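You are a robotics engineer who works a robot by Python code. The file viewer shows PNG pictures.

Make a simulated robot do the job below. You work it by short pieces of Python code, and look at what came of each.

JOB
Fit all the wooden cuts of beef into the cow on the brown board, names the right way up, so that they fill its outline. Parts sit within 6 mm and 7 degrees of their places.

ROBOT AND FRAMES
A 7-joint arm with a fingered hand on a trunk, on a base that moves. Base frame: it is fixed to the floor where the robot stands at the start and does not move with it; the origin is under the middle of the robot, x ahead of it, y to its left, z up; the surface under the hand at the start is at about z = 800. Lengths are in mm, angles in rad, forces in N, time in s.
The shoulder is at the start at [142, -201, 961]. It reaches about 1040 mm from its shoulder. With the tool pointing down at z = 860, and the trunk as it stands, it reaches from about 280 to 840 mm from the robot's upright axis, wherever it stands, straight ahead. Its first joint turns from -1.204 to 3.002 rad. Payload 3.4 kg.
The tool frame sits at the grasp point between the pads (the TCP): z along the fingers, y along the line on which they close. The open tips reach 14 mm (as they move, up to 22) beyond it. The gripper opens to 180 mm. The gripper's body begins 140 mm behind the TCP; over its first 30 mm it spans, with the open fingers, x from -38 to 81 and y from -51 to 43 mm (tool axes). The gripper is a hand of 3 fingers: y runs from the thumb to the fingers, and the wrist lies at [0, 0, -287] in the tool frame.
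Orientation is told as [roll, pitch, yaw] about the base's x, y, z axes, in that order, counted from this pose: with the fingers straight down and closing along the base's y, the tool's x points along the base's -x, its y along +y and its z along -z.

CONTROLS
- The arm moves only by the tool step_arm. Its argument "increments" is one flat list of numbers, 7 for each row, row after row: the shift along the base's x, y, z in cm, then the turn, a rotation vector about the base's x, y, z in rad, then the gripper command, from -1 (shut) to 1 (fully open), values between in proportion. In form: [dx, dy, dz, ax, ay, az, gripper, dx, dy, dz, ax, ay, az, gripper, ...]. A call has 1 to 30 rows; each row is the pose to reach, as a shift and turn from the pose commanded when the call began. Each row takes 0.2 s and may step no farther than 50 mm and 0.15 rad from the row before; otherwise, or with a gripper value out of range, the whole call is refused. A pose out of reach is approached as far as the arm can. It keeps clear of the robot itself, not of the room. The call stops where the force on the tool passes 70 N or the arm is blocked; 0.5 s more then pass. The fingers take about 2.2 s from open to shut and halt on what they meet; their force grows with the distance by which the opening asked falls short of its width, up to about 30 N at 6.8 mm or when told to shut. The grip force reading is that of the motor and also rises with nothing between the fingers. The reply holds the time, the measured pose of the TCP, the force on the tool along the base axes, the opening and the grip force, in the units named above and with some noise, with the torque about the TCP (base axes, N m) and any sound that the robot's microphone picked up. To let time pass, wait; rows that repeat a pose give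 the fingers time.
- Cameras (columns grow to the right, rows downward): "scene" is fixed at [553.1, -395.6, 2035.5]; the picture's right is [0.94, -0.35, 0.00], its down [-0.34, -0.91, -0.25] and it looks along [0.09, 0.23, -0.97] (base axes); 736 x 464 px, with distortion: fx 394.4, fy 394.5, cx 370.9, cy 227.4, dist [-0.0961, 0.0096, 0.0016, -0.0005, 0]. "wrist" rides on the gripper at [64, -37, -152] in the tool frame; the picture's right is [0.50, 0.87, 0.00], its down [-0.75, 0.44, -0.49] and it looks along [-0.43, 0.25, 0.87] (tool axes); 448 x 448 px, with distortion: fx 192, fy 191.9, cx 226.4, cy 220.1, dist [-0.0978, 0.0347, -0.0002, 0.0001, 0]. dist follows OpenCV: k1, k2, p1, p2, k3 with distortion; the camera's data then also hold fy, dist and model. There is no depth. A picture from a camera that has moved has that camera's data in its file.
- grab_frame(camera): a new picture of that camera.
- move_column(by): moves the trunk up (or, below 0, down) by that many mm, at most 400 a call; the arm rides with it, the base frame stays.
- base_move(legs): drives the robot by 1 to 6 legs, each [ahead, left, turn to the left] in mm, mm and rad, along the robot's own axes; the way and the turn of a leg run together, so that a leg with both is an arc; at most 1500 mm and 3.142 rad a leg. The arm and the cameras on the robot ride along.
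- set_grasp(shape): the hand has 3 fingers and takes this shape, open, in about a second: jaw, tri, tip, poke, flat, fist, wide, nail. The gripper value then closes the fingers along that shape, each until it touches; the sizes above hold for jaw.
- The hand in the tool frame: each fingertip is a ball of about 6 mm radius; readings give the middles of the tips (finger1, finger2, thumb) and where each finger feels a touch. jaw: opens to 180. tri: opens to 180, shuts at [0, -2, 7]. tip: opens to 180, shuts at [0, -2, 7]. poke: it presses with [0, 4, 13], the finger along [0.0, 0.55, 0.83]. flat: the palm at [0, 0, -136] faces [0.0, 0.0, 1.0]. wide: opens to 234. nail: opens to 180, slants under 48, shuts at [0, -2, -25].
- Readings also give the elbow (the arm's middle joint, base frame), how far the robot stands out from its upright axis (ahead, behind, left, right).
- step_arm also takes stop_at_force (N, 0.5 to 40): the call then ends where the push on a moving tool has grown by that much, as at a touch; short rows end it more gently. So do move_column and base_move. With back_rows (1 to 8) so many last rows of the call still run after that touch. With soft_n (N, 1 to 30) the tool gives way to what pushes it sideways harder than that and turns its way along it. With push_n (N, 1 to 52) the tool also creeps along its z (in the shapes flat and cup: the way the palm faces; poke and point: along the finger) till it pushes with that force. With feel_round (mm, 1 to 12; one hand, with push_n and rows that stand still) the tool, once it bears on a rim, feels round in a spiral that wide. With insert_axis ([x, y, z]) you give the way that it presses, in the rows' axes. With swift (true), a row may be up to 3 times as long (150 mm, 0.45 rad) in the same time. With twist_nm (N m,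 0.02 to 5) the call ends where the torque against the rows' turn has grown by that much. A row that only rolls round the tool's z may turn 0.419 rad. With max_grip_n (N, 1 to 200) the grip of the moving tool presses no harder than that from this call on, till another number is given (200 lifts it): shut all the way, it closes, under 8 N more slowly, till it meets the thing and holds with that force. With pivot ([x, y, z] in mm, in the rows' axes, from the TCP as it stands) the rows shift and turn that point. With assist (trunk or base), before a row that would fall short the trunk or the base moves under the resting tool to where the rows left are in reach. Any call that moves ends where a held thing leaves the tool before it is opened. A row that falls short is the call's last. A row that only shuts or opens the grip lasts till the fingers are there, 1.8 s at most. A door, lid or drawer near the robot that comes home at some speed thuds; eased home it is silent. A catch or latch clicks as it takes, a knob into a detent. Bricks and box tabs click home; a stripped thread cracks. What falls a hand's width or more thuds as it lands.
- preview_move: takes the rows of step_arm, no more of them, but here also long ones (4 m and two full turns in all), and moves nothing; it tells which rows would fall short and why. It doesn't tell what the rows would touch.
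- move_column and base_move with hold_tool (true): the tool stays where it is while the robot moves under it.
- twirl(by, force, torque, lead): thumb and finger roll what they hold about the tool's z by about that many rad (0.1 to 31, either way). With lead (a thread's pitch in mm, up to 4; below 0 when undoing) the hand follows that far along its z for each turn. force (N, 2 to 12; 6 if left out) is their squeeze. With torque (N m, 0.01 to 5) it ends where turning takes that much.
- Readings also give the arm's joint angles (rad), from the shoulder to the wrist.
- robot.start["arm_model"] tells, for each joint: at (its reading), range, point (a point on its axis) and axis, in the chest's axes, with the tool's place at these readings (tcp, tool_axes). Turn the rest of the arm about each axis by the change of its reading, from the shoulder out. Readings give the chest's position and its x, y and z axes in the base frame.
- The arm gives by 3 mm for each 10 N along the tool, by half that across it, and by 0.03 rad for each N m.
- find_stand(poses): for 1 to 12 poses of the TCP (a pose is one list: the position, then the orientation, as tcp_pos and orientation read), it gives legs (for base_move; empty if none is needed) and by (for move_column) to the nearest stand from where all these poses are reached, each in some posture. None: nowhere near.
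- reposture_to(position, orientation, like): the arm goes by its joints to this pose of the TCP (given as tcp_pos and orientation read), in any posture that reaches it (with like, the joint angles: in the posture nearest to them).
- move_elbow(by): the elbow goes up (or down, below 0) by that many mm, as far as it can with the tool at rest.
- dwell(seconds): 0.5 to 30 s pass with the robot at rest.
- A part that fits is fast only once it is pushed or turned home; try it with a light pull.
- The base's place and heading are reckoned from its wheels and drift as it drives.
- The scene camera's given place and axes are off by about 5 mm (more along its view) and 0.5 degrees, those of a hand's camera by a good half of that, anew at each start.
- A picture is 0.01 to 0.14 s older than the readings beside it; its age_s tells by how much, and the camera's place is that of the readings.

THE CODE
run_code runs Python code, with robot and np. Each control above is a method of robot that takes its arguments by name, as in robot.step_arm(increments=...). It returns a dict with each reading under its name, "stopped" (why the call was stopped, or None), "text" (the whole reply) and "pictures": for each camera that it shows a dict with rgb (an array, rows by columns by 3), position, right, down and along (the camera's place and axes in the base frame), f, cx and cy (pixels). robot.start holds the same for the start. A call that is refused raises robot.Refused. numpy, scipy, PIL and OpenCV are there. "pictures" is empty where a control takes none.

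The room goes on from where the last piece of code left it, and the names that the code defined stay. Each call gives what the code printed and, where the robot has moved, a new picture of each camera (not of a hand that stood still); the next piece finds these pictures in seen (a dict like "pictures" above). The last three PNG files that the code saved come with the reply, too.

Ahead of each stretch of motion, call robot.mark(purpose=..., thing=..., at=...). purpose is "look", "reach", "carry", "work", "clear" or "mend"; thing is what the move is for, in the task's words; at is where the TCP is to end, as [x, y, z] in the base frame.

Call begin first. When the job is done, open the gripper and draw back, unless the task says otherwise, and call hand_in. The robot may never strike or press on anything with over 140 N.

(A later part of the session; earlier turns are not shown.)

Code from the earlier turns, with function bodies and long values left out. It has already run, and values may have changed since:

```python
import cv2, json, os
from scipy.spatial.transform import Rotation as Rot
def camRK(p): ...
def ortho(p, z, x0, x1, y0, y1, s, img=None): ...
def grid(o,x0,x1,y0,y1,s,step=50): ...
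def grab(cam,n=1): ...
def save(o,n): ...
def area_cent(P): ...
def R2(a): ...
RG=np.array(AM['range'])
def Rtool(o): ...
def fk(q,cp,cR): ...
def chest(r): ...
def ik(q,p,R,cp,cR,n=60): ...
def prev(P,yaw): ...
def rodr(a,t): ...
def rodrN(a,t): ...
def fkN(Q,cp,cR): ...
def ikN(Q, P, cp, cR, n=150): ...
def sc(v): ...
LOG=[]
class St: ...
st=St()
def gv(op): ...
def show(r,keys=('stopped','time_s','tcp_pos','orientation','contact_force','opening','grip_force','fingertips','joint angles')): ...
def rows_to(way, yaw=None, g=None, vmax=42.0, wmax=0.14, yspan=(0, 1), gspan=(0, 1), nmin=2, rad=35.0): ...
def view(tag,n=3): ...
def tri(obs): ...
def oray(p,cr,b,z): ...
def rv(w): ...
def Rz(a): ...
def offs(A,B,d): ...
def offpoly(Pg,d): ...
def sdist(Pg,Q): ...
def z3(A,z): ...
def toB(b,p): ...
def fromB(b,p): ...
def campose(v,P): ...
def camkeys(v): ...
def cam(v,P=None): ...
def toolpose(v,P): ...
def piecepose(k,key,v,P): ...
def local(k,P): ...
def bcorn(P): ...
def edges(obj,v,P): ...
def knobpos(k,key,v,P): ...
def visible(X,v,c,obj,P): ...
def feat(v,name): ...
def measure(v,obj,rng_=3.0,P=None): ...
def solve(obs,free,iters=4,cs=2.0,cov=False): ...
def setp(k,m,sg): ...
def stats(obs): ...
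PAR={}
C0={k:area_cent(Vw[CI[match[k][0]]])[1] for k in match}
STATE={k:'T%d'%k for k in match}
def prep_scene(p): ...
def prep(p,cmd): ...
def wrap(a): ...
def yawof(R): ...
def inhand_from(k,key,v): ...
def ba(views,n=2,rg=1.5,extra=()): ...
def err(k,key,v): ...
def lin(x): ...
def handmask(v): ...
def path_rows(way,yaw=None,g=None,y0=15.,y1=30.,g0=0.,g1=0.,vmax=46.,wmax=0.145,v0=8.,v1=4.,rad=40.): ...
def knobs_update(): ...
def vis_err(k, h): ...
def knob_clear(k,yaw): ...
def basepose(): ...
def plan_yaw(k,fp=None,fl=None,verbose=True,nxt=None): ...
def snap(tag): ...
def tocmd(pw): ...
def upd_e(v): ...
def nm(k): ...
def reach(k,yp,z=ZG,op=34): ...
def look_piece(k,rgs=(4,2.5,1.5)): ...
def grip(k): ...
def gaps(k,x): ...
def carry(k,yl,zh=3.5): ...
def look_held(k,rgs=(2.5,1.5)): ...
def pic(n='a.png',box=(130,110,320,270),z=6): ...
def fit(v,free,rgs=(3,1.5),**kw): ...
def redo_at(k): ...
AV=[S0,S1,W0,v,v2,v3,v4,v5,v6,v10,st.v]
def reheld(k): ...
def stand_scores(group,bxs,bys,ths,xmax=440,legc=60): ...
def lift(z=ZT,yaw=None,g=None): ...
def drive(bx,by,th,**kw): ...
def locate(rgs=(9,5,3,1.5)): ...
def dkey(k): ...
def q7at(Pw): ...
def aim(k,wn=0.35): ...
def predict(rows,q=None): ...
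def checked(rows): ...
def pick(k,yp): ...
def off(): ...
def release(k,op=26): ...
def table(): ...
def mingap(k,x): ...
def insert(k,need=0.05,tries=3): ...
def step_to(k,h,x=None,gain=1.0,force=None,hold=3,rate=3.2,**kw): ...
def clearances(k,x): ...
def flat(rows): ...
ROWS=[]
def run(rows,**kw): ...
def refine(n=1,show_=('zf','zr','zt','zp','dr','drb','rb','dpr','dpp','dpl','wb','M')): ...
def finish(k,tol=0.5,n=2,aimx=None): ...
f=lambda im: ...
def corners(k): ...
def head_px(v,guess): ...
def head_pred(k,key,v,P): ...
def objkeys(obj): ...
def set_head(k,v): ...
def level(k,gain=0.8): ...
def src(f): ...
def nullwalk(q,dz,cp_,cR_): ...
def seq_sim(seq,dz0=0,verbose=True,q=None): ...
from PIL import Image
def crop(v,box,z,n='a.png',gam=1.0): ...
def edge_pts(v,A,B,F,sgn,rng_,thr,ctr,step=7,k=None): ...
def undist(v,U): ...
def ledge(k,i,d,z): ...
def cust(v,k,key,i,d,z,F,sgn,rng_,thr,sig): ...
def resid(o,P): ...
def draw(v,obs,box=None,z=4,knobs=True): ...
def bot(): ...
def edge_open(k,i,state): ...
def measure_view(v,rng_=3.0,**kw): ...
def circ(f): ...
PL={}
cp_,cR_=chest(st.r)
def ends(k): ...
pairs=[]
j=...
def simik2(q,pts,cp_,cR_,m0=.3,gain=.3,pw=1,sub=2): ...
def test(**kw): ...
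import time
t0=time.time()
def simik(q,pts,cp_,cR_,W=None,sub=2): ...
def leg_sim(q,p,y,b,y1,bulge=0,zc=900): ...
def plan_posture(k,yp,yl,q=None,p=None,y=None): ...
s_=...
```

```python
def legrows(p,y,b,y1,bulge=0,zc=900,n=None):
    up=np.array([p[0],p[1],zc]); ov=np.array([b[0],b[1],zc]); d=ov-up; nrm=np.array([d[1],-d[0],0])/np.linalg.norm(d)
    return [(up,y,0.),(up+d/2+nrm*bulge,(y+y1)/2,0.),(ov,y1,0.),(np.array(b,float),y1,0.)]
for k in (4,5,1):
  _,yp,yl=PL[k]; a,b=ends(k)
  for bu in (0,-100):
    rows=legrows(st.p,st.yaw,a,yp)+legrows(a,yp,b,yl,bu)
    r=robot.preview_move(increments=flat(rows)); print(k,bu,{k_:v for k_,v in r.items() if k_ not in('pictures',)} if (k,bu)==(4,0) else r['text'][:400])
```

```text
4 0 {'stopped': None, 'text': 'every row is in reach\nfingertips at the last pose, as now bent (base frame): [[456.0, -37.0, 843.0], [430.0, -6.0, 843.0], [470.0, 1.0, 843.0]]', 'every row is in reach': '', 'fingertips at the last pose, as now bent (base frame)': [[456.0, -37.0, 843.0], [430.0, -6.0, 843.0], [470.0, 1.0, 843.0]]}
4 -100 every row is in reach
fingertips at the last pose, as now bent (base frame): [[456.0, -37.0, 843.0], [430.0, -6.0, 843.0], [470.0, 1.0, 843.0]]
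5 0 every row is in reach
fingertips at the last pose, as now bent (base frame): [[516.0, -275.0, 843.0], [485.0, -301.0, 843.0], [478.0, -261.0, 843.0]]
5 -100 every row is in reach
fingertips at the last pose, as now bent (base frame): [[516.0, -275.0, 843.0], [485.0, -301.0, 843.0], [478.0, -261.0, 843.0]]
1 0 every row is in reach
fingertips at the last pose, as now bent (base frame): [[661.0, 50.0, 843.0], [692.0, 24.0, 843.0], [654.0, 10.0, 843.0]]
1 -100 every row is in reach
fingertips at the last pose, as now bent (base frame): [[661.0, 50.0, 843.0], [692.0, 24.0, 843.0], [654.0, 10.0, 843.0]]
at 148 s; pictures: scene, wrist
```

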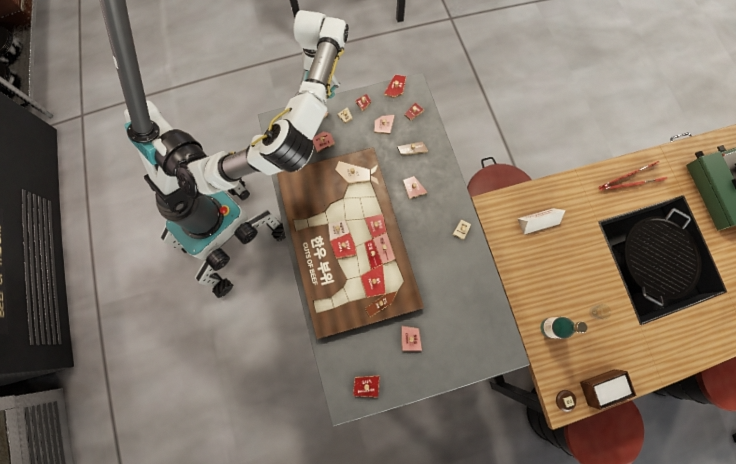

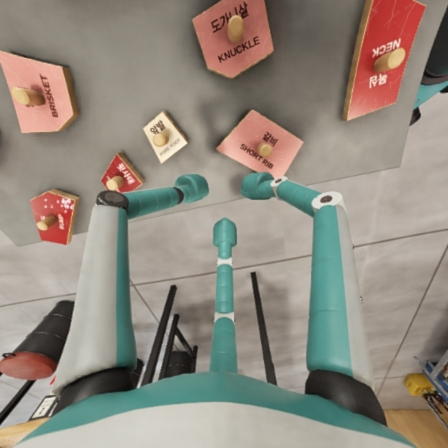

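```python
def simik3(q,pts,cp_,cR_,mode='wln',c=1.,m0=.3,gain=0.,pw=1,sub=2,hard=.03):
    q=np.array(q,float); p0,R0_,_,_=fk(q,cp_,cR_); out=[]; last=(np.zeros(3),0.); lo,hi=RG.T
    for dp,dy in pts:
        for t in np.arange(1,sub+1)/sub:
            P=p0+last[0]+(dp-last[0])*t; R=Rz(last[1]+(dy-last[1])*t)@R0_
            for it in range(2):
                pp,RR,pt,ax=fk(q,cp_,cR_); e=np.r_[(P-pp)/1000,Rot.from_matrix(R@RR.T).as_rotvec()]; J=np.r_[np.cross(ax,pp-pt).T/1000,ax.T]
                n=np.linalg.svd(J)[2][-1]; d=J.T@np.linalg.solve(J@J.T+1e-6*np.eye(6),e); mar=np.maximum(np.minimum(q-lo,hi-q),1e-3); sg=np.where(q-lo<hi-q,-1,1)
                if mode=='wln':
                    w=1+c*np.abs((hi-lo)**2*(2*q-hi-lo)/(4*(hi-q)**2*(q-lo)**2+1e-9))*(d*sg>0); d=d-n*(n@(w*d))/(n@(w*n))
                elif mode=='ramp':
                    w=np.where(d*sg>0,1/np.clip(mar/m0,.01,1)**pw,1); d=d-n*(n@(w*d))/(n@(w*n))
                elif mode=='push':
                    g=-sg*np.maximum(0,1-mar/m0)**pw; d=d+n*(n@g)*(gain*np.linalg.norm(d) if c else gain*(it==0))
                qn=q+d; v_=np.maximum(lo+hard-qn,qn-hi+hard)
                if v_.max()>0:
                    i=v_.argmax(); d=d+n*np.clip(-sg[i]*v_[i]/n[i],-.25,.25)
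                q=q+d
        last=(dp,dy); out.append((q.copy(),pt[3]))
    return out
def test(**kw):
    E=[]
    for ch,l0,l1 in pairs:
        p0=np.array(l0['tcp_pos']); y0=ch[0][1]+wrap(l0['orientation'][2]-ch[0][1]); dd=np.array(l1['tcp_pos'])-ch[-1][0]
        o=simik3(l0['joint angles'],[(p+dd-p0,y-y0) for p,y,g in ch],*chest(l0),**kw); E.append(np.abs(o[-1][0]-l1['joint angles']).max())
    return np.array(E)
for kw in [dict(mode='wln',c=c) for c in(.03,.1,.3,1)]+[dict(mode='ramp',m0=m,pw=p) for m in(.3,.5) for p in(1,2)]+[dict(mode='push',c=1,m0=m,gain=g,pw=p) for m in(.25,.35) for g in(1,2,4) for p in(1,2)]+[dict(mode='push',c=0,m0=m,gain=g,pw=p) for m in(.25,.35) for g in(.1,.3) for p in(1,2)]:
    e=test(**kw); print(kw,e.round(2),round(e.sum(),2))
for l0,l1 in [(p[1],p[2]) for p in pairs]: print(l0['joint angles'],l1['joint angles'])
```

```text
{'mode': 'wln', 'c': 0.03} [0.2  0.07 0.06 0.04 0.16] 0.53
{'mode': 'wln', 'c': 0.1} [0.2  0.04 0.03 0.05 0.11] 0.43
{'mode': 'wln', 'c': 0.3} [0.13 0.01 0.03 0.09 0.05] 0.31
{'mode': 'wln', 'c': 1} [0.03 0.09 0.1  0.15 0.02] 0.39
{'mode': 'ramp', 'm0': 0.3, 'pw': 1} [0.2  0.08 0.07 0.05 0.16] 0.56
{'mode': 'ramp', 'm0': 0.3, 'pw': 2} [0.19 0.08 0.06 0.05 0.12] 0.49
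{'mode': 'ramp', 'm0': 0.5, 'pw': 1} [0.2  0.07 0.04 0.04 0.12] 0.48
{'mode': 'ramp', 'm0': 0.5, 'pw': 2} [0.11 0.05 0.01 0.06 0.05] 0.28
{'mode': 'push', 'c': 1, 'm0': 0.25, 'gain': 1, 'pw': 1} [0.19 0.08 0.06 0.06 0.13] 0.51
{'mode': 'push', 'c': 1, 'm0': 0.25, 'gain': 1, 'pw': 2} [0.19 0.08 0.07 0.06 0.16] 0.56
{'mode': 'push', 'c': 1, 'm0': 0.25, 'gain': 2, 'pw': 1} [0.18 0.07 0.04 0.05 0.07] 0.4
{'mode': 'push', 'c': 1, 'm0': 0.25, 'gain': 2, 'pw': 2} [0.18 0.08 0.06 0.08 0.11] 0.52
{'mode': 'push', 'c': 1, 'm0': 0.25, 'gain': 4, 'pw': 1} [0.11 0.06 0.01 0.04 0.01] 0.23
{'mode': 'push', 'c': 1, 'm0': 0.25, 'gain': 4, 'pw': 2} [0.15 0.08 0.05 0.08 0.06] 0.43
{'mode': 'push', 'c': 1, 'm0': 0.35, 'gain': 1, 'pw': 1} [0.19 0.02 0.04 0.07 0.1 ] 0.41
{'mode': 'push', 'c': 1, 'm0': 0.35, 'gain': 1, 'pw': 2} [0.19 0.06 0.07 0.05 0.14] 0.51
{'mode': 'push', 'c': 1, 'm0': 0.35, 'gain': 2, 'pw': 1} [0.18 0.02 0.03 0.11 0.02] 0.36
{'mode': 'push', 'c': 1, 'm0': 0.35, 'gain': 2, 'pw': 2} [0.18 0.04 0.05 0.04 0.08] 0.39
{'mode': 'push', 'c': 1, 'm0': 0.35, 'gain': 4, 'pw': 1} [0.05 0.03 0.08 0.18 0.03] 0.37
{'mode': 'push', 'c': 1, 'm0': 0.35, 'gain': 4, 'pw': 2} [0.13 0.02 0.01 0.07 0.01] 0.25
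{'mode': 'push', 'c': 0, 'm0': 0.25, 'gain': 0.1, 'pw': 1} [0.09 0.08 0.01 0.08 0.04] 0.3
{'mode': 'push', 'c': 0, 'm0': 0.25, 'gain': 0.1, 'pw': 2} [0.12 0.08 0.05 0.08 0.09] 0.41
{'mode': 'push', 'c': 0, 'm0': 0.25, 'gain': 0.3, 'pw': 1} [0.07 0.06 0.04 0.05 0.06] 0.28
{'mode': 'push', 'c': 0, 'm0': 0.25, 'gain': 0.3, 'pw': 2} [0.02 0.08 0.02 0.1  0.01] 0.23
{'mode': 'push', 'c': 0, 'm0': 0.35, 'gain': 0.1, 'pw': 1} [0.09 0.01 0.05 0.05 0.01] 0.2
{'mode': 'push', 'c': 0, 'm0': 0.35, 'gain': 0.1, 'pw': 2} [0.1  0.06 0.02 0.06 0.06] 0.3
{'mode': 'push', 'c': 0, 'm0': 0.35, 'gain': 0.3, 'pw': 1} [0.13 0.03 0.14 0.13 0.06] 0.48
{'mode': 'push', 'c': 0, 'm0': 0.35, 'gain': 0.3, 'pw': 2} [0.04 0.03 0.06 0.04 0.05] 0.21
[1.388, 2.203, -1.084, 1.374, -1.251, 1.611, -0.944] [-0.26, 2.423, 0.726, 1.625, -0.941, 1.426, 1.763]
[0.428, 2.33, 0.136, 2.244, -0.874, 1.232, 0.431] [1.384, 2.194, -1.079, 1.367, -1.253, 1.613, -0.942]
[0.983, 1.922, -0.756, 0.744, -1.271, 1.67, -1.466] [0.454, 2.339, 0.147, 2.217, -0.843, 1.272, 0.426]
[1.426, 2.428, -0.897, 2.189, -1.079, 1.566, -0.471] [0.979, 1.922, -0.752, 0.737, -1.272, 1.674, -1.473]
[1.206, 2.162, -0.843, 1.751, -1.176, 1.527, -1.461] [1.531, 2.375, -0.869, 2.183, -1.105, 1.674, -0.4]
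at 148 s; pictures: none, as the robot has not moved
```

```python
MODELS=[dict(mode='push',c=0,m0=.35,gain=.1,pw=1),dict(mode='push',c=1,m0=.25,gain=4,pw=1),dict(mode='wln',c=.5)]
MI=[0]
def simik(q,pts,cp_,cR_,W=None,sub=2): return simik3(q,pts,cp_,cR_,**MODELS[MI[0]])
for k in (4,5):
  _,yp,yl=PL[k]; a,b=ends(k)
  for mi in range(3):
    MI[0]=mi; q1,s=leg_sim(st.r['joint angles'],st.p,st.yaw,a,yp); print(k,mi,'pick',s)
    for bu,zc,dz in ((0,900,0),(-150,900,0),(100,900,0),(0,900,50)):
        q2,s=leg_sim(nullwalk(q1,dz,cp_,cR_),a,yp,b,yl,bu,zc); print('    ',bu,zc,dz,s)
MI[0]=0
```

```text
4 0 pick [-0.4   2.24  0.84  1.55 -1.13  1.51  1.42] end 0.32 j2 path 0.14 j2 elbow [ 525.   13. 1134.] minz 1134 step 0.16
     0 900 0 [ 1.66  2.33 -0.94  2.19 -1.16  1.74 -0.29] end 0.23 j2 path -0.01 j6 elbow [ 141. -181. 1067.] minz 1024 step 0.76
     -150 900 0 [ 1.65  2.34 -0.94  2.19 -1.16  1.74 -0.29] end 0.23 j2 path 0.03 j6 elbow [ 140. -181. 1069.] minz 1032 step 0.75
     100 900 0 [-1.19  0.96  2.11  2.18 -1.25  1.98 -0.18] end -0.03 j1 path -0.30 j6 elbow [ 193. -201.  978.] minz 935 step 0.76
     0 900 50 [ 1.65  2.33 -0.94  2.19 -1.16  1.74 -0.29] end 0.23 j2 path 0.00 j6 elbow [ 141. -181. 1067.] minz 1026 step 0.52
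4 1 pick [-0.37  2.26  0.8   1.55 -1.1   1.49  1.41] end 0.31 j2 path 0.13 j2 elbow [ 522.   15. 1140.] minz 1140 step 0.16
     0 900 0 [ 1.63  2.35 -0.93  2.19 -1.15  1.72 -0.3 ] end 0.22 j2 path 0.03 j6 elbow [ 138. -179. 1074.] minz 1029 step 0.74
     -150 900 0 [ 1.63  2.35 -0.93  2.19 -1.15  1.72 -0.3 ] end 0.22 j2 path 0.03 j6 elbow [ 138. -179. 1075.] minz 1037 step 0.61
     100 900 0 [-1.12  0.98  2.09  2.18 -1.26  2.02 -0.16] end -0.01 j6 path -0.27 j6 elbow [ 184. -200.  992.] minz 941 step 1.44
     0 900 50 [ 1.63  2.35 -0.93  2.19 -1.15  1.72 -0.3 ] end 0.22 j2 path 0.03 j6 elbow [ 138. -179. 1074.] minz 1035 step 0.50
4 2 pick [-0.3   2.3   0.68  1.56 -1.04  1.43  1.38] end 0.27 j2 path 0.13 j2 elbow [ 515.   22. 1159.] minz 1159 step 0.16
     0 900 0 [ 1.74  2.28 -0.96  2.19 -1.19  1.82 -0.25] end 0.19 j6 path 0.10 j6 elbow [ 153. -189. 1042.] minz 1042 step 0.39
     -150 900 0 [ 1.71  2.3  -0.95  2.19 -1.18  1.79 -0.26] end 0.22 j6 path 0.13 j6 elbow [ 149. -187. 1051.] minz 1051 step 0.39
     100 900 0 [ 1.78  2.26 -0.97  2.19 -1.2   1.85 -0.24] end 0.16 j6 path 0.07 j6 elbow [ 159. -192. 1033.] minz 1033 step 0.59
     0 900 50 [ 1.67  2.33 -0.94  2.19 -1.17  1.75 -0.28] end 0.24 j2 path 0.11 j2 elbow [ 143. -183. 1064.] minz 1064 step 0.28
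5 0 pick [-0.57  2.39  0.93  1.22 -1.11  1.55  1.43] end 0.18 j2 path 0.12 j2 elbow [ 558.   74. 1121.] minz 1121 step 0.13
     0 900 0 [ 1.56  2.34 -1.15  1.43 -1.29  1.71 -2.66] end 0.23 j2 path 0.03 j6 elbow [ 149. -179. 1081.] minz 1039 step 0.49
     -150 900 0 [ 1.56  2.34 -1.15  1.43 -1.29  1.71 -2.66] end 0.22 j2 path 0.03 j6 elbow [ 149. -179. 1082.] minz 1044 step 0.48
     100 900 0 [ 1.57  2.34 -1.15  1.43 -1.3   1.72 -2.65] end 0.23 j2 path 0.03 j6 elbow [ 149. -180. 1079.] minz 1034 step 0.63
     0 900 50 [ 1.56  2.34 -1.15  1.43 -1.29  1.71 -2.66] end 0.23 j2 path 0.03 j6 elbow [ 149. -179. 1081.] minz 1039 step 0.49
5 1 pick [-0.57  2.38  0.94  1.22 -1.12  1.55  1.43] end 0.18 j2 path 0.13 j2 elbow [ 558.   74. 1120.] minz 1120 step 0.13
     0 900 0 [ 1.56  2.34 -1.16  1.43 -1.29  1.71 -2.66] end 0.22 j2 path 0.03 j6 elbow [ 149. -178. 1083.] minz 1042 step 0.51
     -150 900 0 [ 1.55  2.34 -1.16  1.43 -1.28  1.71 -2.66] end 0.22 j2 path 0.03 j6 elbow [ 149. -178. 1084.] minz 1045 step 0.50
     100 900 0 [ 1.56  2.34 -1.15  1.43 -1.29  1.71 -2.66] end 0.22 j2 path 0.03 j6 elbow [ 149. -179. 1082.] minz 1035 step 0.62
     0 900 50 [ 1.56  2.34 -1.16  1.43 -1.28  1.71 -2.66] end 0.22 j2 path 0.03 j6 elbow [ 149. -178. 1083.] minz 1042 step 0.51
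5 2 pick [-0.49  2.43  0.76  1.23 -1.    1.47  1.39] end 0.14 j2 path 0.10 j2 elbow [ 549.   82. 1143.] minz 1143 step 0.13
     0 900 0 [ 1.7   2.29 -1.13  1.42 -1.41  1.82 -2.63] end 0.18 j6 path 0.10 j6 elbow [ 154. -189. 1047.] minz 1047 step 0.30
     -150 900 0 [ 1.7   2.29 -1.13  1.42 -1.4   1.82 -2.63] end 0.19 j6 path 0.10 j2 elbow [ 154. -188. 1048.] minz 1048 step 0.32
     100 900 0 [ 1.73  2.28 -1.12  1.42 -1.43  1.84 -2.63] end 0.16 j6 path 0.08 j6 elbow [ 156. -190. 1041.] minz 1041 step 0.39
     0 900 50 [ 1.68  2.3  -1.13  1.42 -1.39  1.8  -2.63] end 0.20 j6 path 0.03 j2 elbow [ 153. -187. 1053.] minz 1053 step 0.23
at 148 s; pictures: none, as the robot has not moved
```

```python
print(robot.start['text'][:2500]); print({k:v for k,v in st.r.items() if k not in('pictures','text')})
print(robot.find_stand(poses=[[600,100,1750,0,0,0.7]])['text']); print(robot.find_stand(poses=[[600,100,1500,0,0,0.7]])['text']); print(robot.find_stand(poses=[[600,100,1250,0,0,0.7]])['text'])
```

```text
time_s: 0.0
tcp_pos: [390.0, -349.9, 1074.2]
orientation: [0.0, 0.001, -0.001]
contact_force: [0.2, 0.7, 1.0]
torque: [0.0, 0.02, 0.05]
opening: 179.9
grip_force: 0.0
shape: jaw
fingertips: [[83.5, 47.5, 6.5], [-83.5, 47.1, 7.2], [0.6, -96.4, 6.4]]
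joint angles: [0.768, 2.344, 0.169, 1.751, -0.702, 1.895, 1.831]
elbow: [84.0, -473.4, 1228.6]
trunk travel left (down, up): [-75.0, 467.0]
robot x, y, heading: [1.7, -4.2, 0.0]
stands out: [483.0, 255.0, 235.0, 560.0]
chest position: [127.0, -4.6, 966.9]
chest axes: [[0.9096, 0.0021, -0.4155], [0.0, 1.0, 0.0051], [0.4155, -0.0046, 0.9096]]
{'stopped': None, 'time_s': 148.3, 'tcp_pos': [659.3, 378.8, 894.6], 'orientation': [0.001, 0.013, 0.758], 'contact_force': [0.2, -0.7, 0.1], 'torque': [0.01, -0.06, 0.0], 'opening': 34.6, 'grip_force': 0.0, 'shape': 'jaw', 'fingertips': [[20.1, 10.8, 7.3], [-19.0, 11.4, 6.7], [0.0, -22.6, 6.8]], 'joint angles': [-0.237, 2.436, 0.756, 1.592, -0.916, 1.485, 1.827], 'elbow': [502.5, 59.7, 1203.8], 'trunk travel left (down, up)': [-83.0, 459.0], 'robot x, y, heading': [5.3, 303.7, 0.448], 'stands out': [708.0, 283.0, 270.0, 526.0], 'chest position': [121.7, 354.4, 976.6], 'chest axes': [[0.8255, 0.3968, -0.4015], [-0.4315, 0.9021, 0.0043], [0.3639, 0.1697, 0.9159]]}
legs: None
by: None
legs: [[75.0, 0.0, 0.0]]
by: 400.0
legs: []
by: 200.0
at 148 s; pictures: scene, wrist
```

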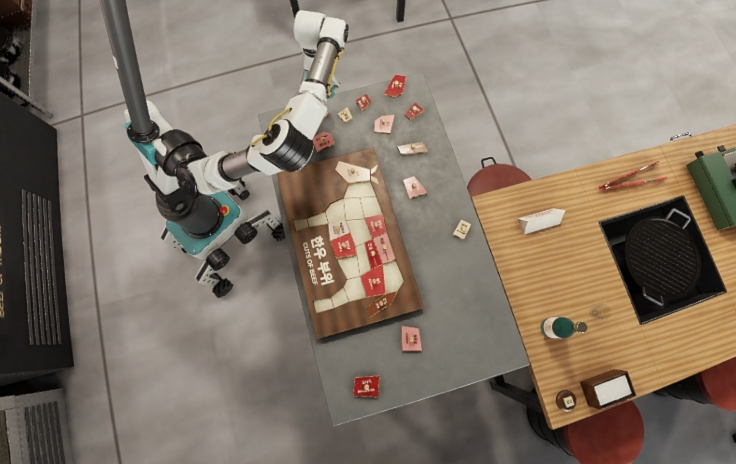

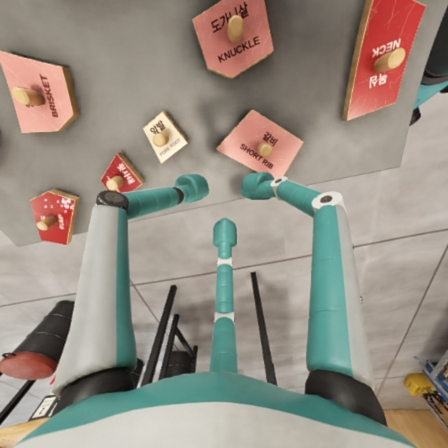

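```python
print([(l['chest position'][2],l['trunk travel left (down, up)'],round(float(np.arcsin(-l['chest axes'][0][2])),3)) for l in LOG[::8]])
_chest=chest
def try_trunk(dz,bow,dx=0,ks=(4,1,5,3,11,9,2,8),mi=0):
    global chest
    cp0,cR0=_chest(st.r); h=st.r['robot x, y, heading'][2]; cR1=Rz(h)@Rot.from_rotvec([0,bow,0]).as_matrix(); cp1=cp0+Rz(h)@[dx,0,dz]; MI[0]=mi
    q=np.array(st.r['joint angles']); P,R,_,_=fk(q,cp0,cR0)
    for t in np.linspace(0,1,12)[1:]:
        c=cp0+(cp1-cp0)*t; Rc=Rz(h)@Rot.from_rotvec([0,.413+(bow-.413)*t,0]).as_matrix()
        for it in range(3):
            pp,RR,pt,ax=fk(q,c,Rc); e=np.r_[(P-pp)/1000,Rot.from_matrix(R@RR.T).as_rotvec()]; J=np.r_[np.cross(ax,pp-pt).T/1000,ax.T]; q=q+np.linalg.pinv(J)@e
    print('trunk',dz,bow,q.round(2)); chest=lambda r:(cp1,cR1)
    try:
        s_=(q,None,None)
        for k in ks: s_=plan_posture(*PL[k],*s_)
    finally: chest=_chest; MI[0]=0
try_trunk(150,.28,-10); try_trunk(270,.15,-30)
```

```text
[(968.1, [-75.0, 467.0], 0.429), (968.8, [-75.0, 467.0], 0.428), (969.5, [-75.0, 467.0], 0.428), (975.6, [-83.0, 460.0], 0.413), (976.0, [-83.0, 460.0], 0.411), (976.8, [-83.0, 460.0], 0.41), (976.1, [-82.0, 460.0], 0.411), (975.7, [-82.0, 460.0], 0.411), (975.3, [-82.0, 460.0], 0.413), (975.7, [-82.0, 460.0], 0.414)]
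trunk 150 0.28 [-0.56  2.44  0.65  1.7  -1.04  1.18  1.89]
   4 pick  [-0.74  2.25  0.74  1.6  -1.22  1.21  1.45] end 0.31 j2 path 0.14 j2 elbow [ 545.   25. 1240.] minz 1240 step 0.16
   4 place [-0.94  0.86  1.48  2.3  -1.63  1.85 -0.23] end 0.15 j6 path 0.03 j6 elbow [ 156. -194. 1044.] minz 1044 step 0.29
   1 pick  [-0.87  2.07  1.08  2.33 -1.49  1.36  2.28] end 0.18 j4 path 0.05 j6 elbow [ 528.  -27. 1197.] minz 1045 step 0.27
   1 place [-0.69  1.45  1.08  1.73 -1.61  1.69  2.77] end 0.23 j7 path 0.18 j4 elbow [ 374. -170. 1103.] minz 1103 step 0.09
   5 pick  [-0.96  2.36  0.97  1.26 -1.23  1.32  1.47] end 0.19 j1 path 0.17 j1 elbow [ 574.   73. 1202.] minz 1104 step 0.14
   5 place [-0.95  0.85  1.61  1.53 -1.8   1.86 -2.62] end 0.15 j6 path 0.03 j6 elbow [ 153. -194. 1047.] minz 1047 step 0.23
   3 pick  [-0.85  1.88  1.05  1.99 -1.49  1.43  1.76] end 0.30 j1 path 0.04 j6 elbow [ 490.  -83. 1172.] minz 1051 step 0.22
   3 place [-0.91  0.97  1.56  1.47 -1.82  1.84 -1.07] end 0.17 j6 path 0.03 j6 elbow [ 198. -199. 1053.] minz 1053 step 0.25
   11 pick  [-0.91  1.86  0.98  0.99 -1.36  1.46  0.94] end 0.24 j1 path 0.07 j6 elbow [ 488.  -87. 1159.] minz 1056 step 0.20
   11 place [-0.91  0.98  1.51  1.64 -1.76  1.84 -2.27] end 0.17 j6 path 0.05 j6 elbow [ 202. -200. 1053.] minz 1053 step 0.16
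   9 pick  [-0.99  2.14  0.94  0.88 -1.2   1.39 -0.08] end 0.16 j1 path 0.07 j6 elbow [ 549.   -1. 1175.] minz 1055 step 0.20
   9 place [-0.88  1.11  1.45  1.54 -1.77  1.82  1.16] end 0.18 j6 path 0.03 j6 elbow [ 250. -199. 1063.] minz 1062 step 0.18
   2 pick  [-0.88  2.21  1.03  1.9  -1.39  1.31  2.63] end 0.27 j1 path 0.07 j6 elbow [ 551.   19. 1210.] minz 1065 step 0.13
   2 place [-0.85  1.18  1.36  1.7  -1.71  1.78 -0.86] end 0.22 j6 path 0.07 j6 elbow [ 278. -196. 1068.] minz 1065 step 0.22
   8 pick  [-0.94  2.2   0.93  1.17 -1.24  1.35  1.44] end 0.21 j1 path 0.11 j6 elbow [ 555.   18. 1193.] minz 1070 step 0.20
   8 place [-0.86  1.17  1.34  1.98 -1.66  1.8   0.99] end 0.20 j6 path 0.03 j6 elbow [ 274. -197. 1066.] minz 1057 step 0.21
trunk 270 0.15 [-0.9   2.51  0.59  1.63 -1.09  0.96  1.89]
   4 pick  [-1.05  2.4   0.58  1.47 -1.14  0.92  1.39] end 0.10 j1 path 0.07 j2 elbow [ 557.   71. 1329.] minz 1326 step 0.17
   4 place [-0.86  0.79  1.05  2.24 -1.94  1.72 -0.29] end 0.27 j4 path 0.13 j1 elbow [ 135. -181. 1098.] minz 1095 step 0.42
   1 pick  [-0.98  2.34  0.63  2.2  -1.66  0.91  2.36] end 0.18 j1 path 0.12 j4 elbow [ 546.   48. 1344.] minz 1100 step 0.28
   1 place [-0.43  1.53  0.34  1.64 -1.61  1.34  2.77] end 0.24 j7 path 0.22 j1 elbow [ 380. -166. 1226.] minz 1212 step 0.09
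   5 pick  [-1.16  2.54  0.6   1.13 -0.93  0.99  1.34] end -0.01 j1 path -0.01 j1 elbow [ 571.  138. 1318.] minz 1212 step 0.15
   5 place [-0.85  0.82  1.31  1.48 -1.96  1.71 -2.64] end 0.30 j6 path 0.03 j1 elbow [ 147. -186. 1108.] minz 1108 step 0.23
   3 pick  [-0.92  2.12  0.55  1.87 -1.47  0.96  1.76] end 0.24 j1 path 0.18 j6 elbow [ 514.  -28. 1328.] minz 1111 step 0.22
   3 place [-0.81  0.93  1.22  1.41 -1.94  1.66 -1.09] end 0.34 j1 path 0.20 j6 elbow [ 190. -194. 1119.] minz 1116 step 0.26
   11 pick  [-1.1   2.09  0.36  0.88 -0.77  1.05  0.77] end 0.05 j1 path 0.03 j1 elbow [ 515.  -39. 1282.] minz 1122 step 0.19
   11 place [ 0.82  2.04 -1.49  1.59 -1.08  0.86 -2.36] end 0.52 j2 path 0.10 j1 elbow [ 268. -189. 1362.] minz 1253 step 0.50
   9 pick  [ 1.16  0.82 -0.57  0.7  -2.24  1.62 -0.2 ] end 0.39 j6 path 0.24 j6 elbow [ 534.   33. 1124.] minz 1124 step 0.20
   9 place [ 0.5   1.98 -1.24  1.5  -0.97  0.84  1.04] end 0.58 j2 path 0.24 j6 elbow [ 321. -171. 1368.] minz 1129 step 0.23
   2 pick  [-0.97  2.47  0.56  1.78 -1.27  0.83  2.57] end 0.09 j2 path 0.05 j2 elbow [ 555.   96. 1358.] minz 1358 step 0.20
   2 place [-0.66  1.13  0.89  1.62 -1.86  1.61 -0.89] end 0.40 j6 path 0.11 j2 elbow [ 269. -191. 1134.] minz 1134 step 0.23
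   8 pick  [-1.12  2.43  0.43  1.06 -0.79  0.97  1.27] end 0.03 j1 path 0.03 j1 elbow [ 564.   80. 1308.] minz 1136 step 0.20
   8 place [ 0.35  1.98 -0.91  1.91 -1.34  0.83  0.99] end 0.58 j2 path 0.07 j1 elbow [ 343. -158. 1378.] minz 1317 step 0.35
at 148 s; pictures: none, as the robot has not moved
```

```python
for l in LOG[::5]+[LOG[-1]]:
    b=l['robot x, y, heading']; c=R2(-b[2])@(np.array(l['chest position'][:2])-b[:2]); print(l['time_s'],c.round(1),l['chest position'][2],l['trunk travel left (down, up)'],round(float(np.arcsin(-l['chest axes'][0][2])),3),l['stands out'])
print({k:v for k,v in robot.start['arm_model'].items()} if False else robot.start.keys())
try_trunk(200,.05,0,ks=(4,1,5,9)); try_trunk(200,.05,-100,ks=(4,1,5,9)); try_trunk(130,.17,0,ks=(4,1,5,9))
```

```text
3.1 [125.5  -1.3] 968.1 [-75.0, 467.0] 0.429 [513.0, 255.0, 235.0, 611.0]
13.2 [126.5   0.4] 966.9 [-75.0, 467.0] 0.432 [654.0, 255.0, 235.0, 512.0]
20.5 [125.5  -1.8] 969.2 [-75.0, 467.0] 0.426 [685.0, 255.0, 235.0, 689.0]
32.3 [128.3   0.1] 965.0 [-75.0, 467.0] 0.435 [718.0, 255.0, 235.0, 536.0]
45.1 [119.1  -8.3] 975.9 [-76.0, 466.0] 0.412 [518.0, 282.0, 269.0, 661.0]
52.2 [120.6  -8.7] 975.6 [-83.0, 460.0] 0.413 [490.0, 282.0, 269.0, 637.0]
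64.0 [120.7  -8.9] 976.0 [-83.0, 460.0] 0.411 [555.0, 282.0, 269.0, 574.0]
69.7 [119.4  -9.5] 976.7 [-83.0, 460.0] 0.411 [500.0, 282.0, 269.0, 720.0]
79.5 [118.9  -7. ] 976.8 [-83.0, 460.0] 0.41 [431.0, 283.0, 269.0, 608.0]
90.6 [125.5  -6. ] 976.2 [-82.0, 460.0] 0.413 [471.0, 283.0, 269.0, 711.0]
99.0 [123.8  -3.6] 974.6 [-82.0, 460.0] 0.411 [431.0, 284.0, 269.0, 593.0]
105.3 [123.5  -6.5] 975.7 [-82.0, 460.0] 0.412 [432.0, 283.0, 269.0, 598.0]
110.8 [126.1  -6.3] 975.0 [-82.0, 460.0] 0.413 [433.0, 283.0, 269.0, 587.0]
123.9 [126.   -5.3] 975.3 [-82.0, 460.0] 0.413 [521.0, 283.0, 269.0, 568.0]
136.1 [127.2  -3.2] 974.9 [-82.0, 460.0] 0.415 [713.0, 282.0, 269.0, 531.0]
142.3 [127.2  -4.8] 976.0 [-82.0, 460.0] 0.414 [714.0, 282.0, 269.0, 531.0]
148.3 [126.9  -4.7] 976.6 [-83.0, 459.0] 0.413 [708.0, 283.0, 270.0, 526.0]
dict_keys(['stopped', 'text', 'time_s', 'tcp_pos', 'orientation', 'contact_force', 'torque', 'opening', 'grip_force', 'shape', 'fingertips', 'joint angles', 'elbow', 'trunk travel left (down, up)', 'robot x, y, heading', 'stands out', 'chest position', 'chest axes', 'pictures', 'arm_model'])
trunk 200 0.05 [-0.83  2.46  0.57  1.75 -1.06  1.04  1.91]
   4 pick  [-0.96  2.32  0.56  1.63 -1.17  1.02  1.45] end 0.19 j1 path 0.12 j2 elbow [ 560.   48. 1300.] minz 1296 step 0.17
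   4 place [-1.    0.74  1.29  2.31 -1.8   1.89 -0.32] end 0.12 j6 path 0.03 j6 elbow [ 143. -167. 1038.] minz 1038 step 0.31
   1 pick  [-0.92  2.23  0.68  2.34 -1.56  1.05  2.34] end 0.17 j4 path 0.03 j6 elbow [ 546.   17. 1300.] minz 1040 step 0.28
   1 place [-0.53  1.34  0.67  1.75 -1.73  1.69  2.75] end 0.25 j7 path 0.15 j4 elbow [ 370. -165. 1107.] minz 1106 step 0.10
   5 pick  [-1.1   2.44  0.63  1.31 -1.03  1.08  1.43] end 0.05 j1 path 0.03 j1 elbow [ 583.   99. 1279.] minz 1109 step 0.14
   5 place [-0.98  0.79  1.5   1.54 -1.96  1.88 -2.68] end 0.13 j6 path 0.03 j6 elbow [ 158. -174. 1046.] minz 1046 step 0.23
   9 pick  [-1.1   2.23  0.43  0.96 -0.84  1.13 -0.15] end 0.05 j1 path 0.03 j1 elbow [ 562.   21. 1253.] minz 1050 step 0.23
   9 place [ 0.5   2.14 -1.29  1.59 -0.94  0.92  0.98] end 0.43 j2 path 0.09 j1 elbow [ 303. -153. 1344.] minz 1262 step 0.25
trunk 200 0.05 [-0.99  2.59  0.63  1.38 -0.94  1.12  1.71]
   4 pick  [-1.12  2.5   0.6   1.24 -0.96  1.07  1.23] end 0.04 j1 path 0.03 j2 elbow [ 497.   78. 1279.] minz 1277 step 0.17
   4 place [-0.88  1.06  1.08  2.16 -1.78  1.8  -0.12] end 0.21 j6 path 0.03 j6 elbow [ 173. -227. 1068.] minz 1057 step 0.29
   1 pick  [-0.96  2.33  0.7   2.05 -1.4   1.02  2.1 ] end 0.19 j1 path 0.11 j6 elbow [ 470.   10. 1305.] minz 1070 step 0.25
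   1 place [-0.67  1.83  0.41  1.47 -1.33  1.27  2.72] end 0.28 j7 path 0.22 j1 elbow [ 375. -151. 1241.] minz 1240 step 0.08
   5 pick  [-1.23  2.72  0.42  0.83 -0.59  1.13  1.12] end -0.15 j2 path -0.15 j2 elbow [ 512.  148. 1238.] minz 1238 step 0.34
   5 place [-0.91  1.    1.34  1.45 -1.92  1.83 -2.52] end 0.18 j6 path -0.15 j1 elbow [ 147. -228. 1066.] minz 1066 step 0.22
   9 pick  [-1.51  2.65 -0.87  0.24  0.87  1.4  -0.53] end -0.36 j1 path -0.36 j1 elbow [ 517.  130. 1180.] minz 1068 step 0.91
   9 place [-0.22  2.23 -0.92  1.47 -0.41  0.79  0.8 ] end 0.33 j2 path -0.27 j1 elbow [ 336. -114. 1381.] minz 1190 step 0.60
trunk 130 0.17 [-0.61  2.43  0.63  1.73 -1.01  1.19  1.89]
   4 pick  [-0.79  2.24  0.71  1.64 -1.2   1.23  1.46] end 0.32 j2 path 0.14 j2 elbow [ 546.   22. 1234.] minz 1234 step 0.16
   4 place [-1.01  0.85  1.53  2.31 -1.6   1.93 -0.24] end 0.07 j6 path 0.03 j6 elbow [ 163. -187. 1015.] minz 1015 step 0.46
   1 pick  [-0.87  2.07  1.02  2.36 -1.44  1.36  2.28] end 0.15 j4 path 0.03 j6 elbow [ 530.  -27. 1197.] minz 1017 step 0.27
   1 place [-0.72  1.43  1.06  1.75 -1.62  1.77  2.77] end 0.23 j7 path 0.12 j6 elbow [ 377. -168. 1077.] minz 1076 step 0.09
   5 pick  [-0.98  2.35  0.88  1.31 -1.18  1.31  1.48] end 0.17 j1 path 0.13 j6 elbow [ 576.   72. 1205.] minz 1079 step 0.14
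   5 place [-1.01  0.85  1.66  1.53 -1.85  1.94 -2.64] end 0.06 j6 path 0.02 j6 elbow [ 163. -188. 1020.] minz 1020 step 0.24
   9 pick  [-1.01  2.13  0.85  0.94 -1.18  1.39 -0.07] end 0.14 j1 path 0.02 j6 elbow [ 550.   -6. 1172.] minz 1023 step 0.24
   9 place [-0.93  1.09  1.48  1.55 -1.8   1.9   1.14] end 0.10 j6 path 0.03 j6 elbow [ 257. -194. 1036.] minz 1036 step 0.28
at 148 s; pictures: none, as the robot has not moved
```

```python
_path_rows=path_rows; OPT=dict(bulge=0,vmax=None)
def path_rows(way,**kw):
    way=[np.array(w,float) for w in way]; P=[st.p]+way; ds=[np.linalg.norm((P[i+1]-P[i])[:2]) for i in range(len(way))]; i=int(np.argmax(ds))
    if ds[i]>200:
        if OPT['bulge']:
            d=P[i+1]-P[i]; nrm=np.array([d[1],-d[0],0])/ds[i]; b=PAR[st.B]; sh=fromB(b,np.array([*basepose()[:2],0]))[:2] if False else np.array(st.r['chest position'][:2])
            nrm*=np.sign(nrm[:2]@((P[i]+d/2)[:2]-sh)); way=way[:i]+[P[i]+d*t+nrm*OPT['bulge']*4*t*(1-t) for t in(.25,.5,.75)]+way[i:]
        if OPT['vmax']: kw['vmax']=OPT['vmax']
    return _path_rows(way,**kw)
def pick(k,yp):
    reach(k,yp); pic('b.png',z=4)
    if np.abs(st.d[:2]).max()>5 or abs(st.d[2])>4: raise RuntimeError('check')
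    AV.append(st.v); grip(k); print(' fingers',circ(st.r['fingertips']),st.r['joint angles'])
_,yp,yl=PL[4]; pick(4,yp)
```

```text
pred q [-0.37  2.26  0.8   1.56 -1.1   1.49  1.41] margin 0.31 j2 elbow [ 522.   14. 1140.] min z 1140.0 rows 7
 at 4 off [-0.61 -1.49] z 830.2 moved [-0.186  0.15   0.001] n 10 e [0.8 2.1 0.1] {'piece': (99, 0.12)} F [0.3, -0.4, 0.0]
 grip 4 op 10.2 10.9 knob [0.1  1.77] H [  0.868  -0.074  -2.264 -20.207  -0.003  -0.006] turned 0.007 n 5 F [-0.5, -0.3, 0.4]
 fingers (array([0.4, 1.2]), 10.5, array([116., 131., 113.])) [-0.328, 2.285, 0.716, 1.567, -1.065, 1.445, 1.396]
at 152 s; pictures: scene, wrist, b.png
```

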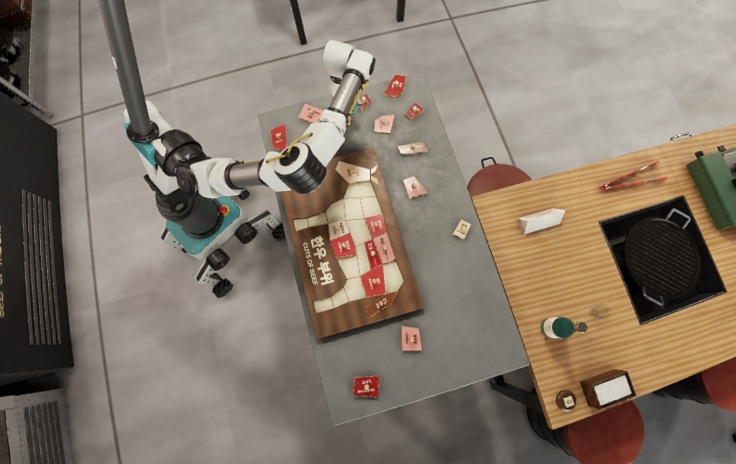

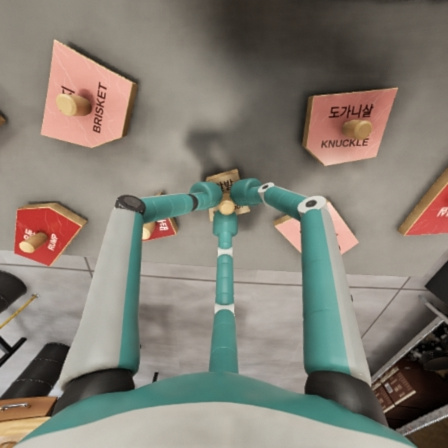

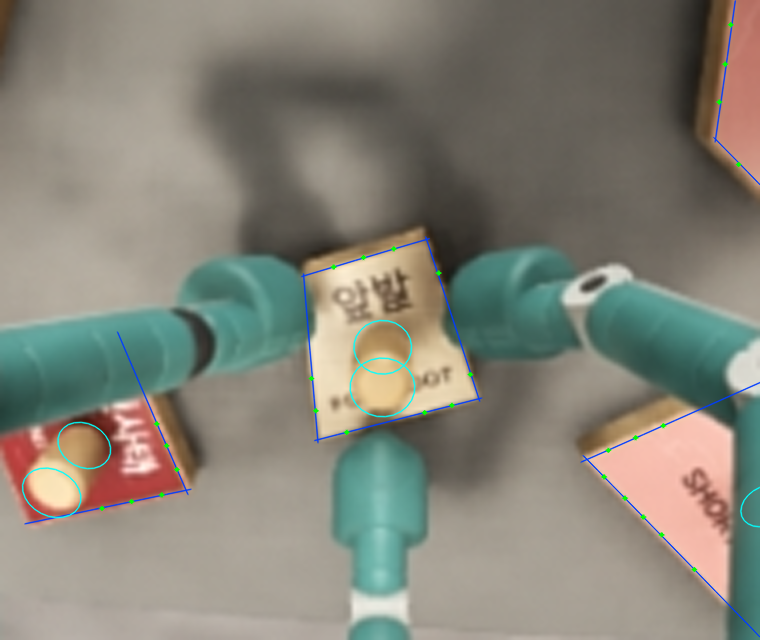

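```python
OPT.update(bulge=70,vmax=38); carry(4,yl,zh=6); AV.append(st.v); pic('b.png',z=5); show(st.r); print(st.r['elbow'],corners(4),circ(st.r['fingertips']))
```

```text
pred q [ 1.62  2.34 -0.89  2.17 -1.14  1.75 -0.3 ] margin 0.22 j2 elbow [ 141. -180. 1077.] min z 1038.0 rows 19
 held 4 x [ 2.59  -2.803 -0.02 ] aim [ 0.313 -0.039  0.001] h 19.40 tilt [-0.029 -0.036] lo/hi 18.0 20.8 gaps {'rim': -2.58} dH [-0.354 -0.742 -0.02   0.134 -0.009  0.04 ] n 2 e [ 1.7 -0.8  0.6] F [0.0, -0.5, 0.4]
{'stopped': None, 'time_s': 156.6, 'tcp_pos': [453.8, -16.5, 863.8], 'orientation': [0.003, 0.012, 2.262], 'contact_force': [0.0, -0.5, 0.4], 'opening': 9.9, 'grip_force': 11.0, 'fingertips': [[8.8, 5.6, 6.7], [-10.2, 5.1, 6.9], [0.0, -9.3, 6.0]], 'joint angles': [1.583, 2.356, -0.876, 2.168, -1.127, 1.728, -0.3]}
[142.4, -178.2, 1088.3] {'F4': 18.0, 'F3': 19.1, 'F2': 20.8, 'F1': 20.0} (array([-0.6,  1.1]), 10.4, array([112., 132., 116.]))
at 157 s; pictures: scene, wrist, b.png
```

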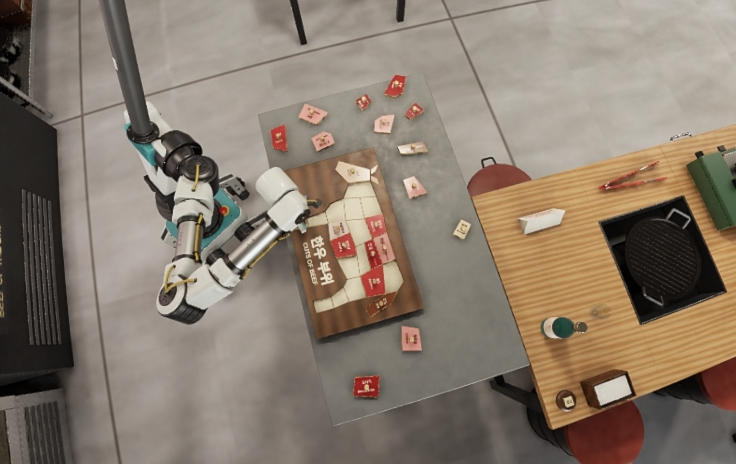

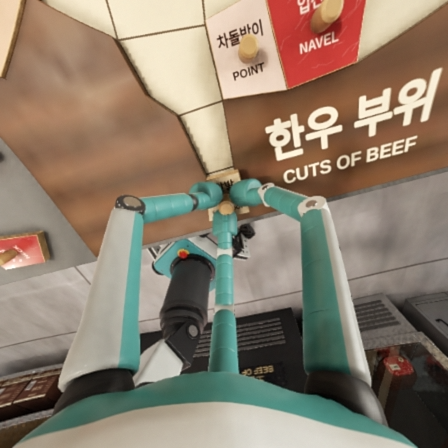

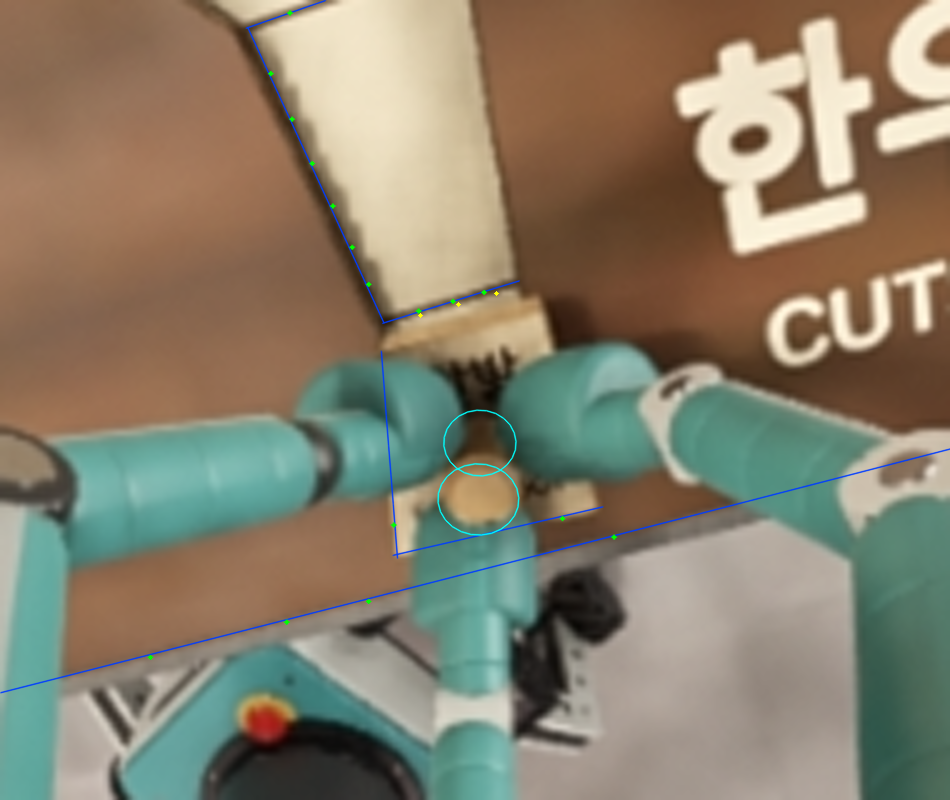

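```python
crop(st.v,(196,158,262,230),13,'a.png')
v=st.v; m=handmask(v)[158:230,196:262]; F=feat(v,'MG')[158:230,196:262]; im=v['rgb'].astype(np.float32)[158:230,196:262]
A_=cv2.resize(np.clip((F+30)/45,0,1)*255,None,fx=7,fy=7,interpolation=cv2.INTER_CUBIC); B_=cv2.resize(m*255.,None,fx=7,fy=7,interpolation=cv2.INTER_NEAREST); C_=cv2.resize(np.clip((im[...,2]/(im[...,0]+10)-.4)/.5,0,1)*255,None,fx=7,fy=7,interpolation=cv2.INTER_CUBIC)
Image.fromarray(np.clip(np.hstack([A_,C_,B_]),0,255).astype(np.uint8)).save('c.png'); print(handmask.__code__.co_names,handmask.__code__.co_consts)
```

```text
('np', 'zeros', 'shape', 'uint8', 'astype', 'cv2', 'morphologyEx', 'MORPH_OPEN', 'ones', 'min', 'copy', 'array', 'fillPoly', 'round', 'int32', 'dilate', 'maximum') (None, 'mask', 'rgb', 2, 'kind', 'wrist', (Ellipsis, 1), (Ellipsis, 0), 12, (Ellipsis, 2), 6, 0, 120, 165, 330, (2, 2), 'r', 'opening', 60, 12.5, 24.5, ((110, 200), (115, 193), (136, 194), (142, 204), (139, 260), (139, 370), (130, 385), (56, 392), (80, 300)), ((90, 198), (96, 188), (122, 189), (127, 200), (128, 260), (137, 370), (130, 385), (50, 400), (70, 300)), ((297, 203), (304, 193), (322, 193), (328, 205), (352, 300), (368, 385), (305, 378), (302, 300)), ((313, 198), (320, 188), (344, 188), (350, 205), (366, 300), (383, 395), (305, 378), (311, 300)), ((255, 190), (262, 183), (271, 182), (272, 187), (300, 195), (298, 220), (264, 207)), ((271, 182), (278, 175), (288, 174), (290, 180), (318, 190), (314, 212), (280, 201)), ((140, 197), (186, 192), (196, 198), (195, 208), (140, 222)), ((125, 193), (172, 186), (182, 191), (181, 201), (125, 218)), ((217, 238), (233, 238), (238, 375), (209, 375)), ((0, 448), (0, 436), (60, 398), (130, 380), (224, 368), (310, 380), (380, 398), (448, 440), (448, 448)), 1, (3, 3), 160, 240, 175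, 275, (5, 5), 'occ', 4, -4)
at 157 s; pictures: a.png, c.png
```

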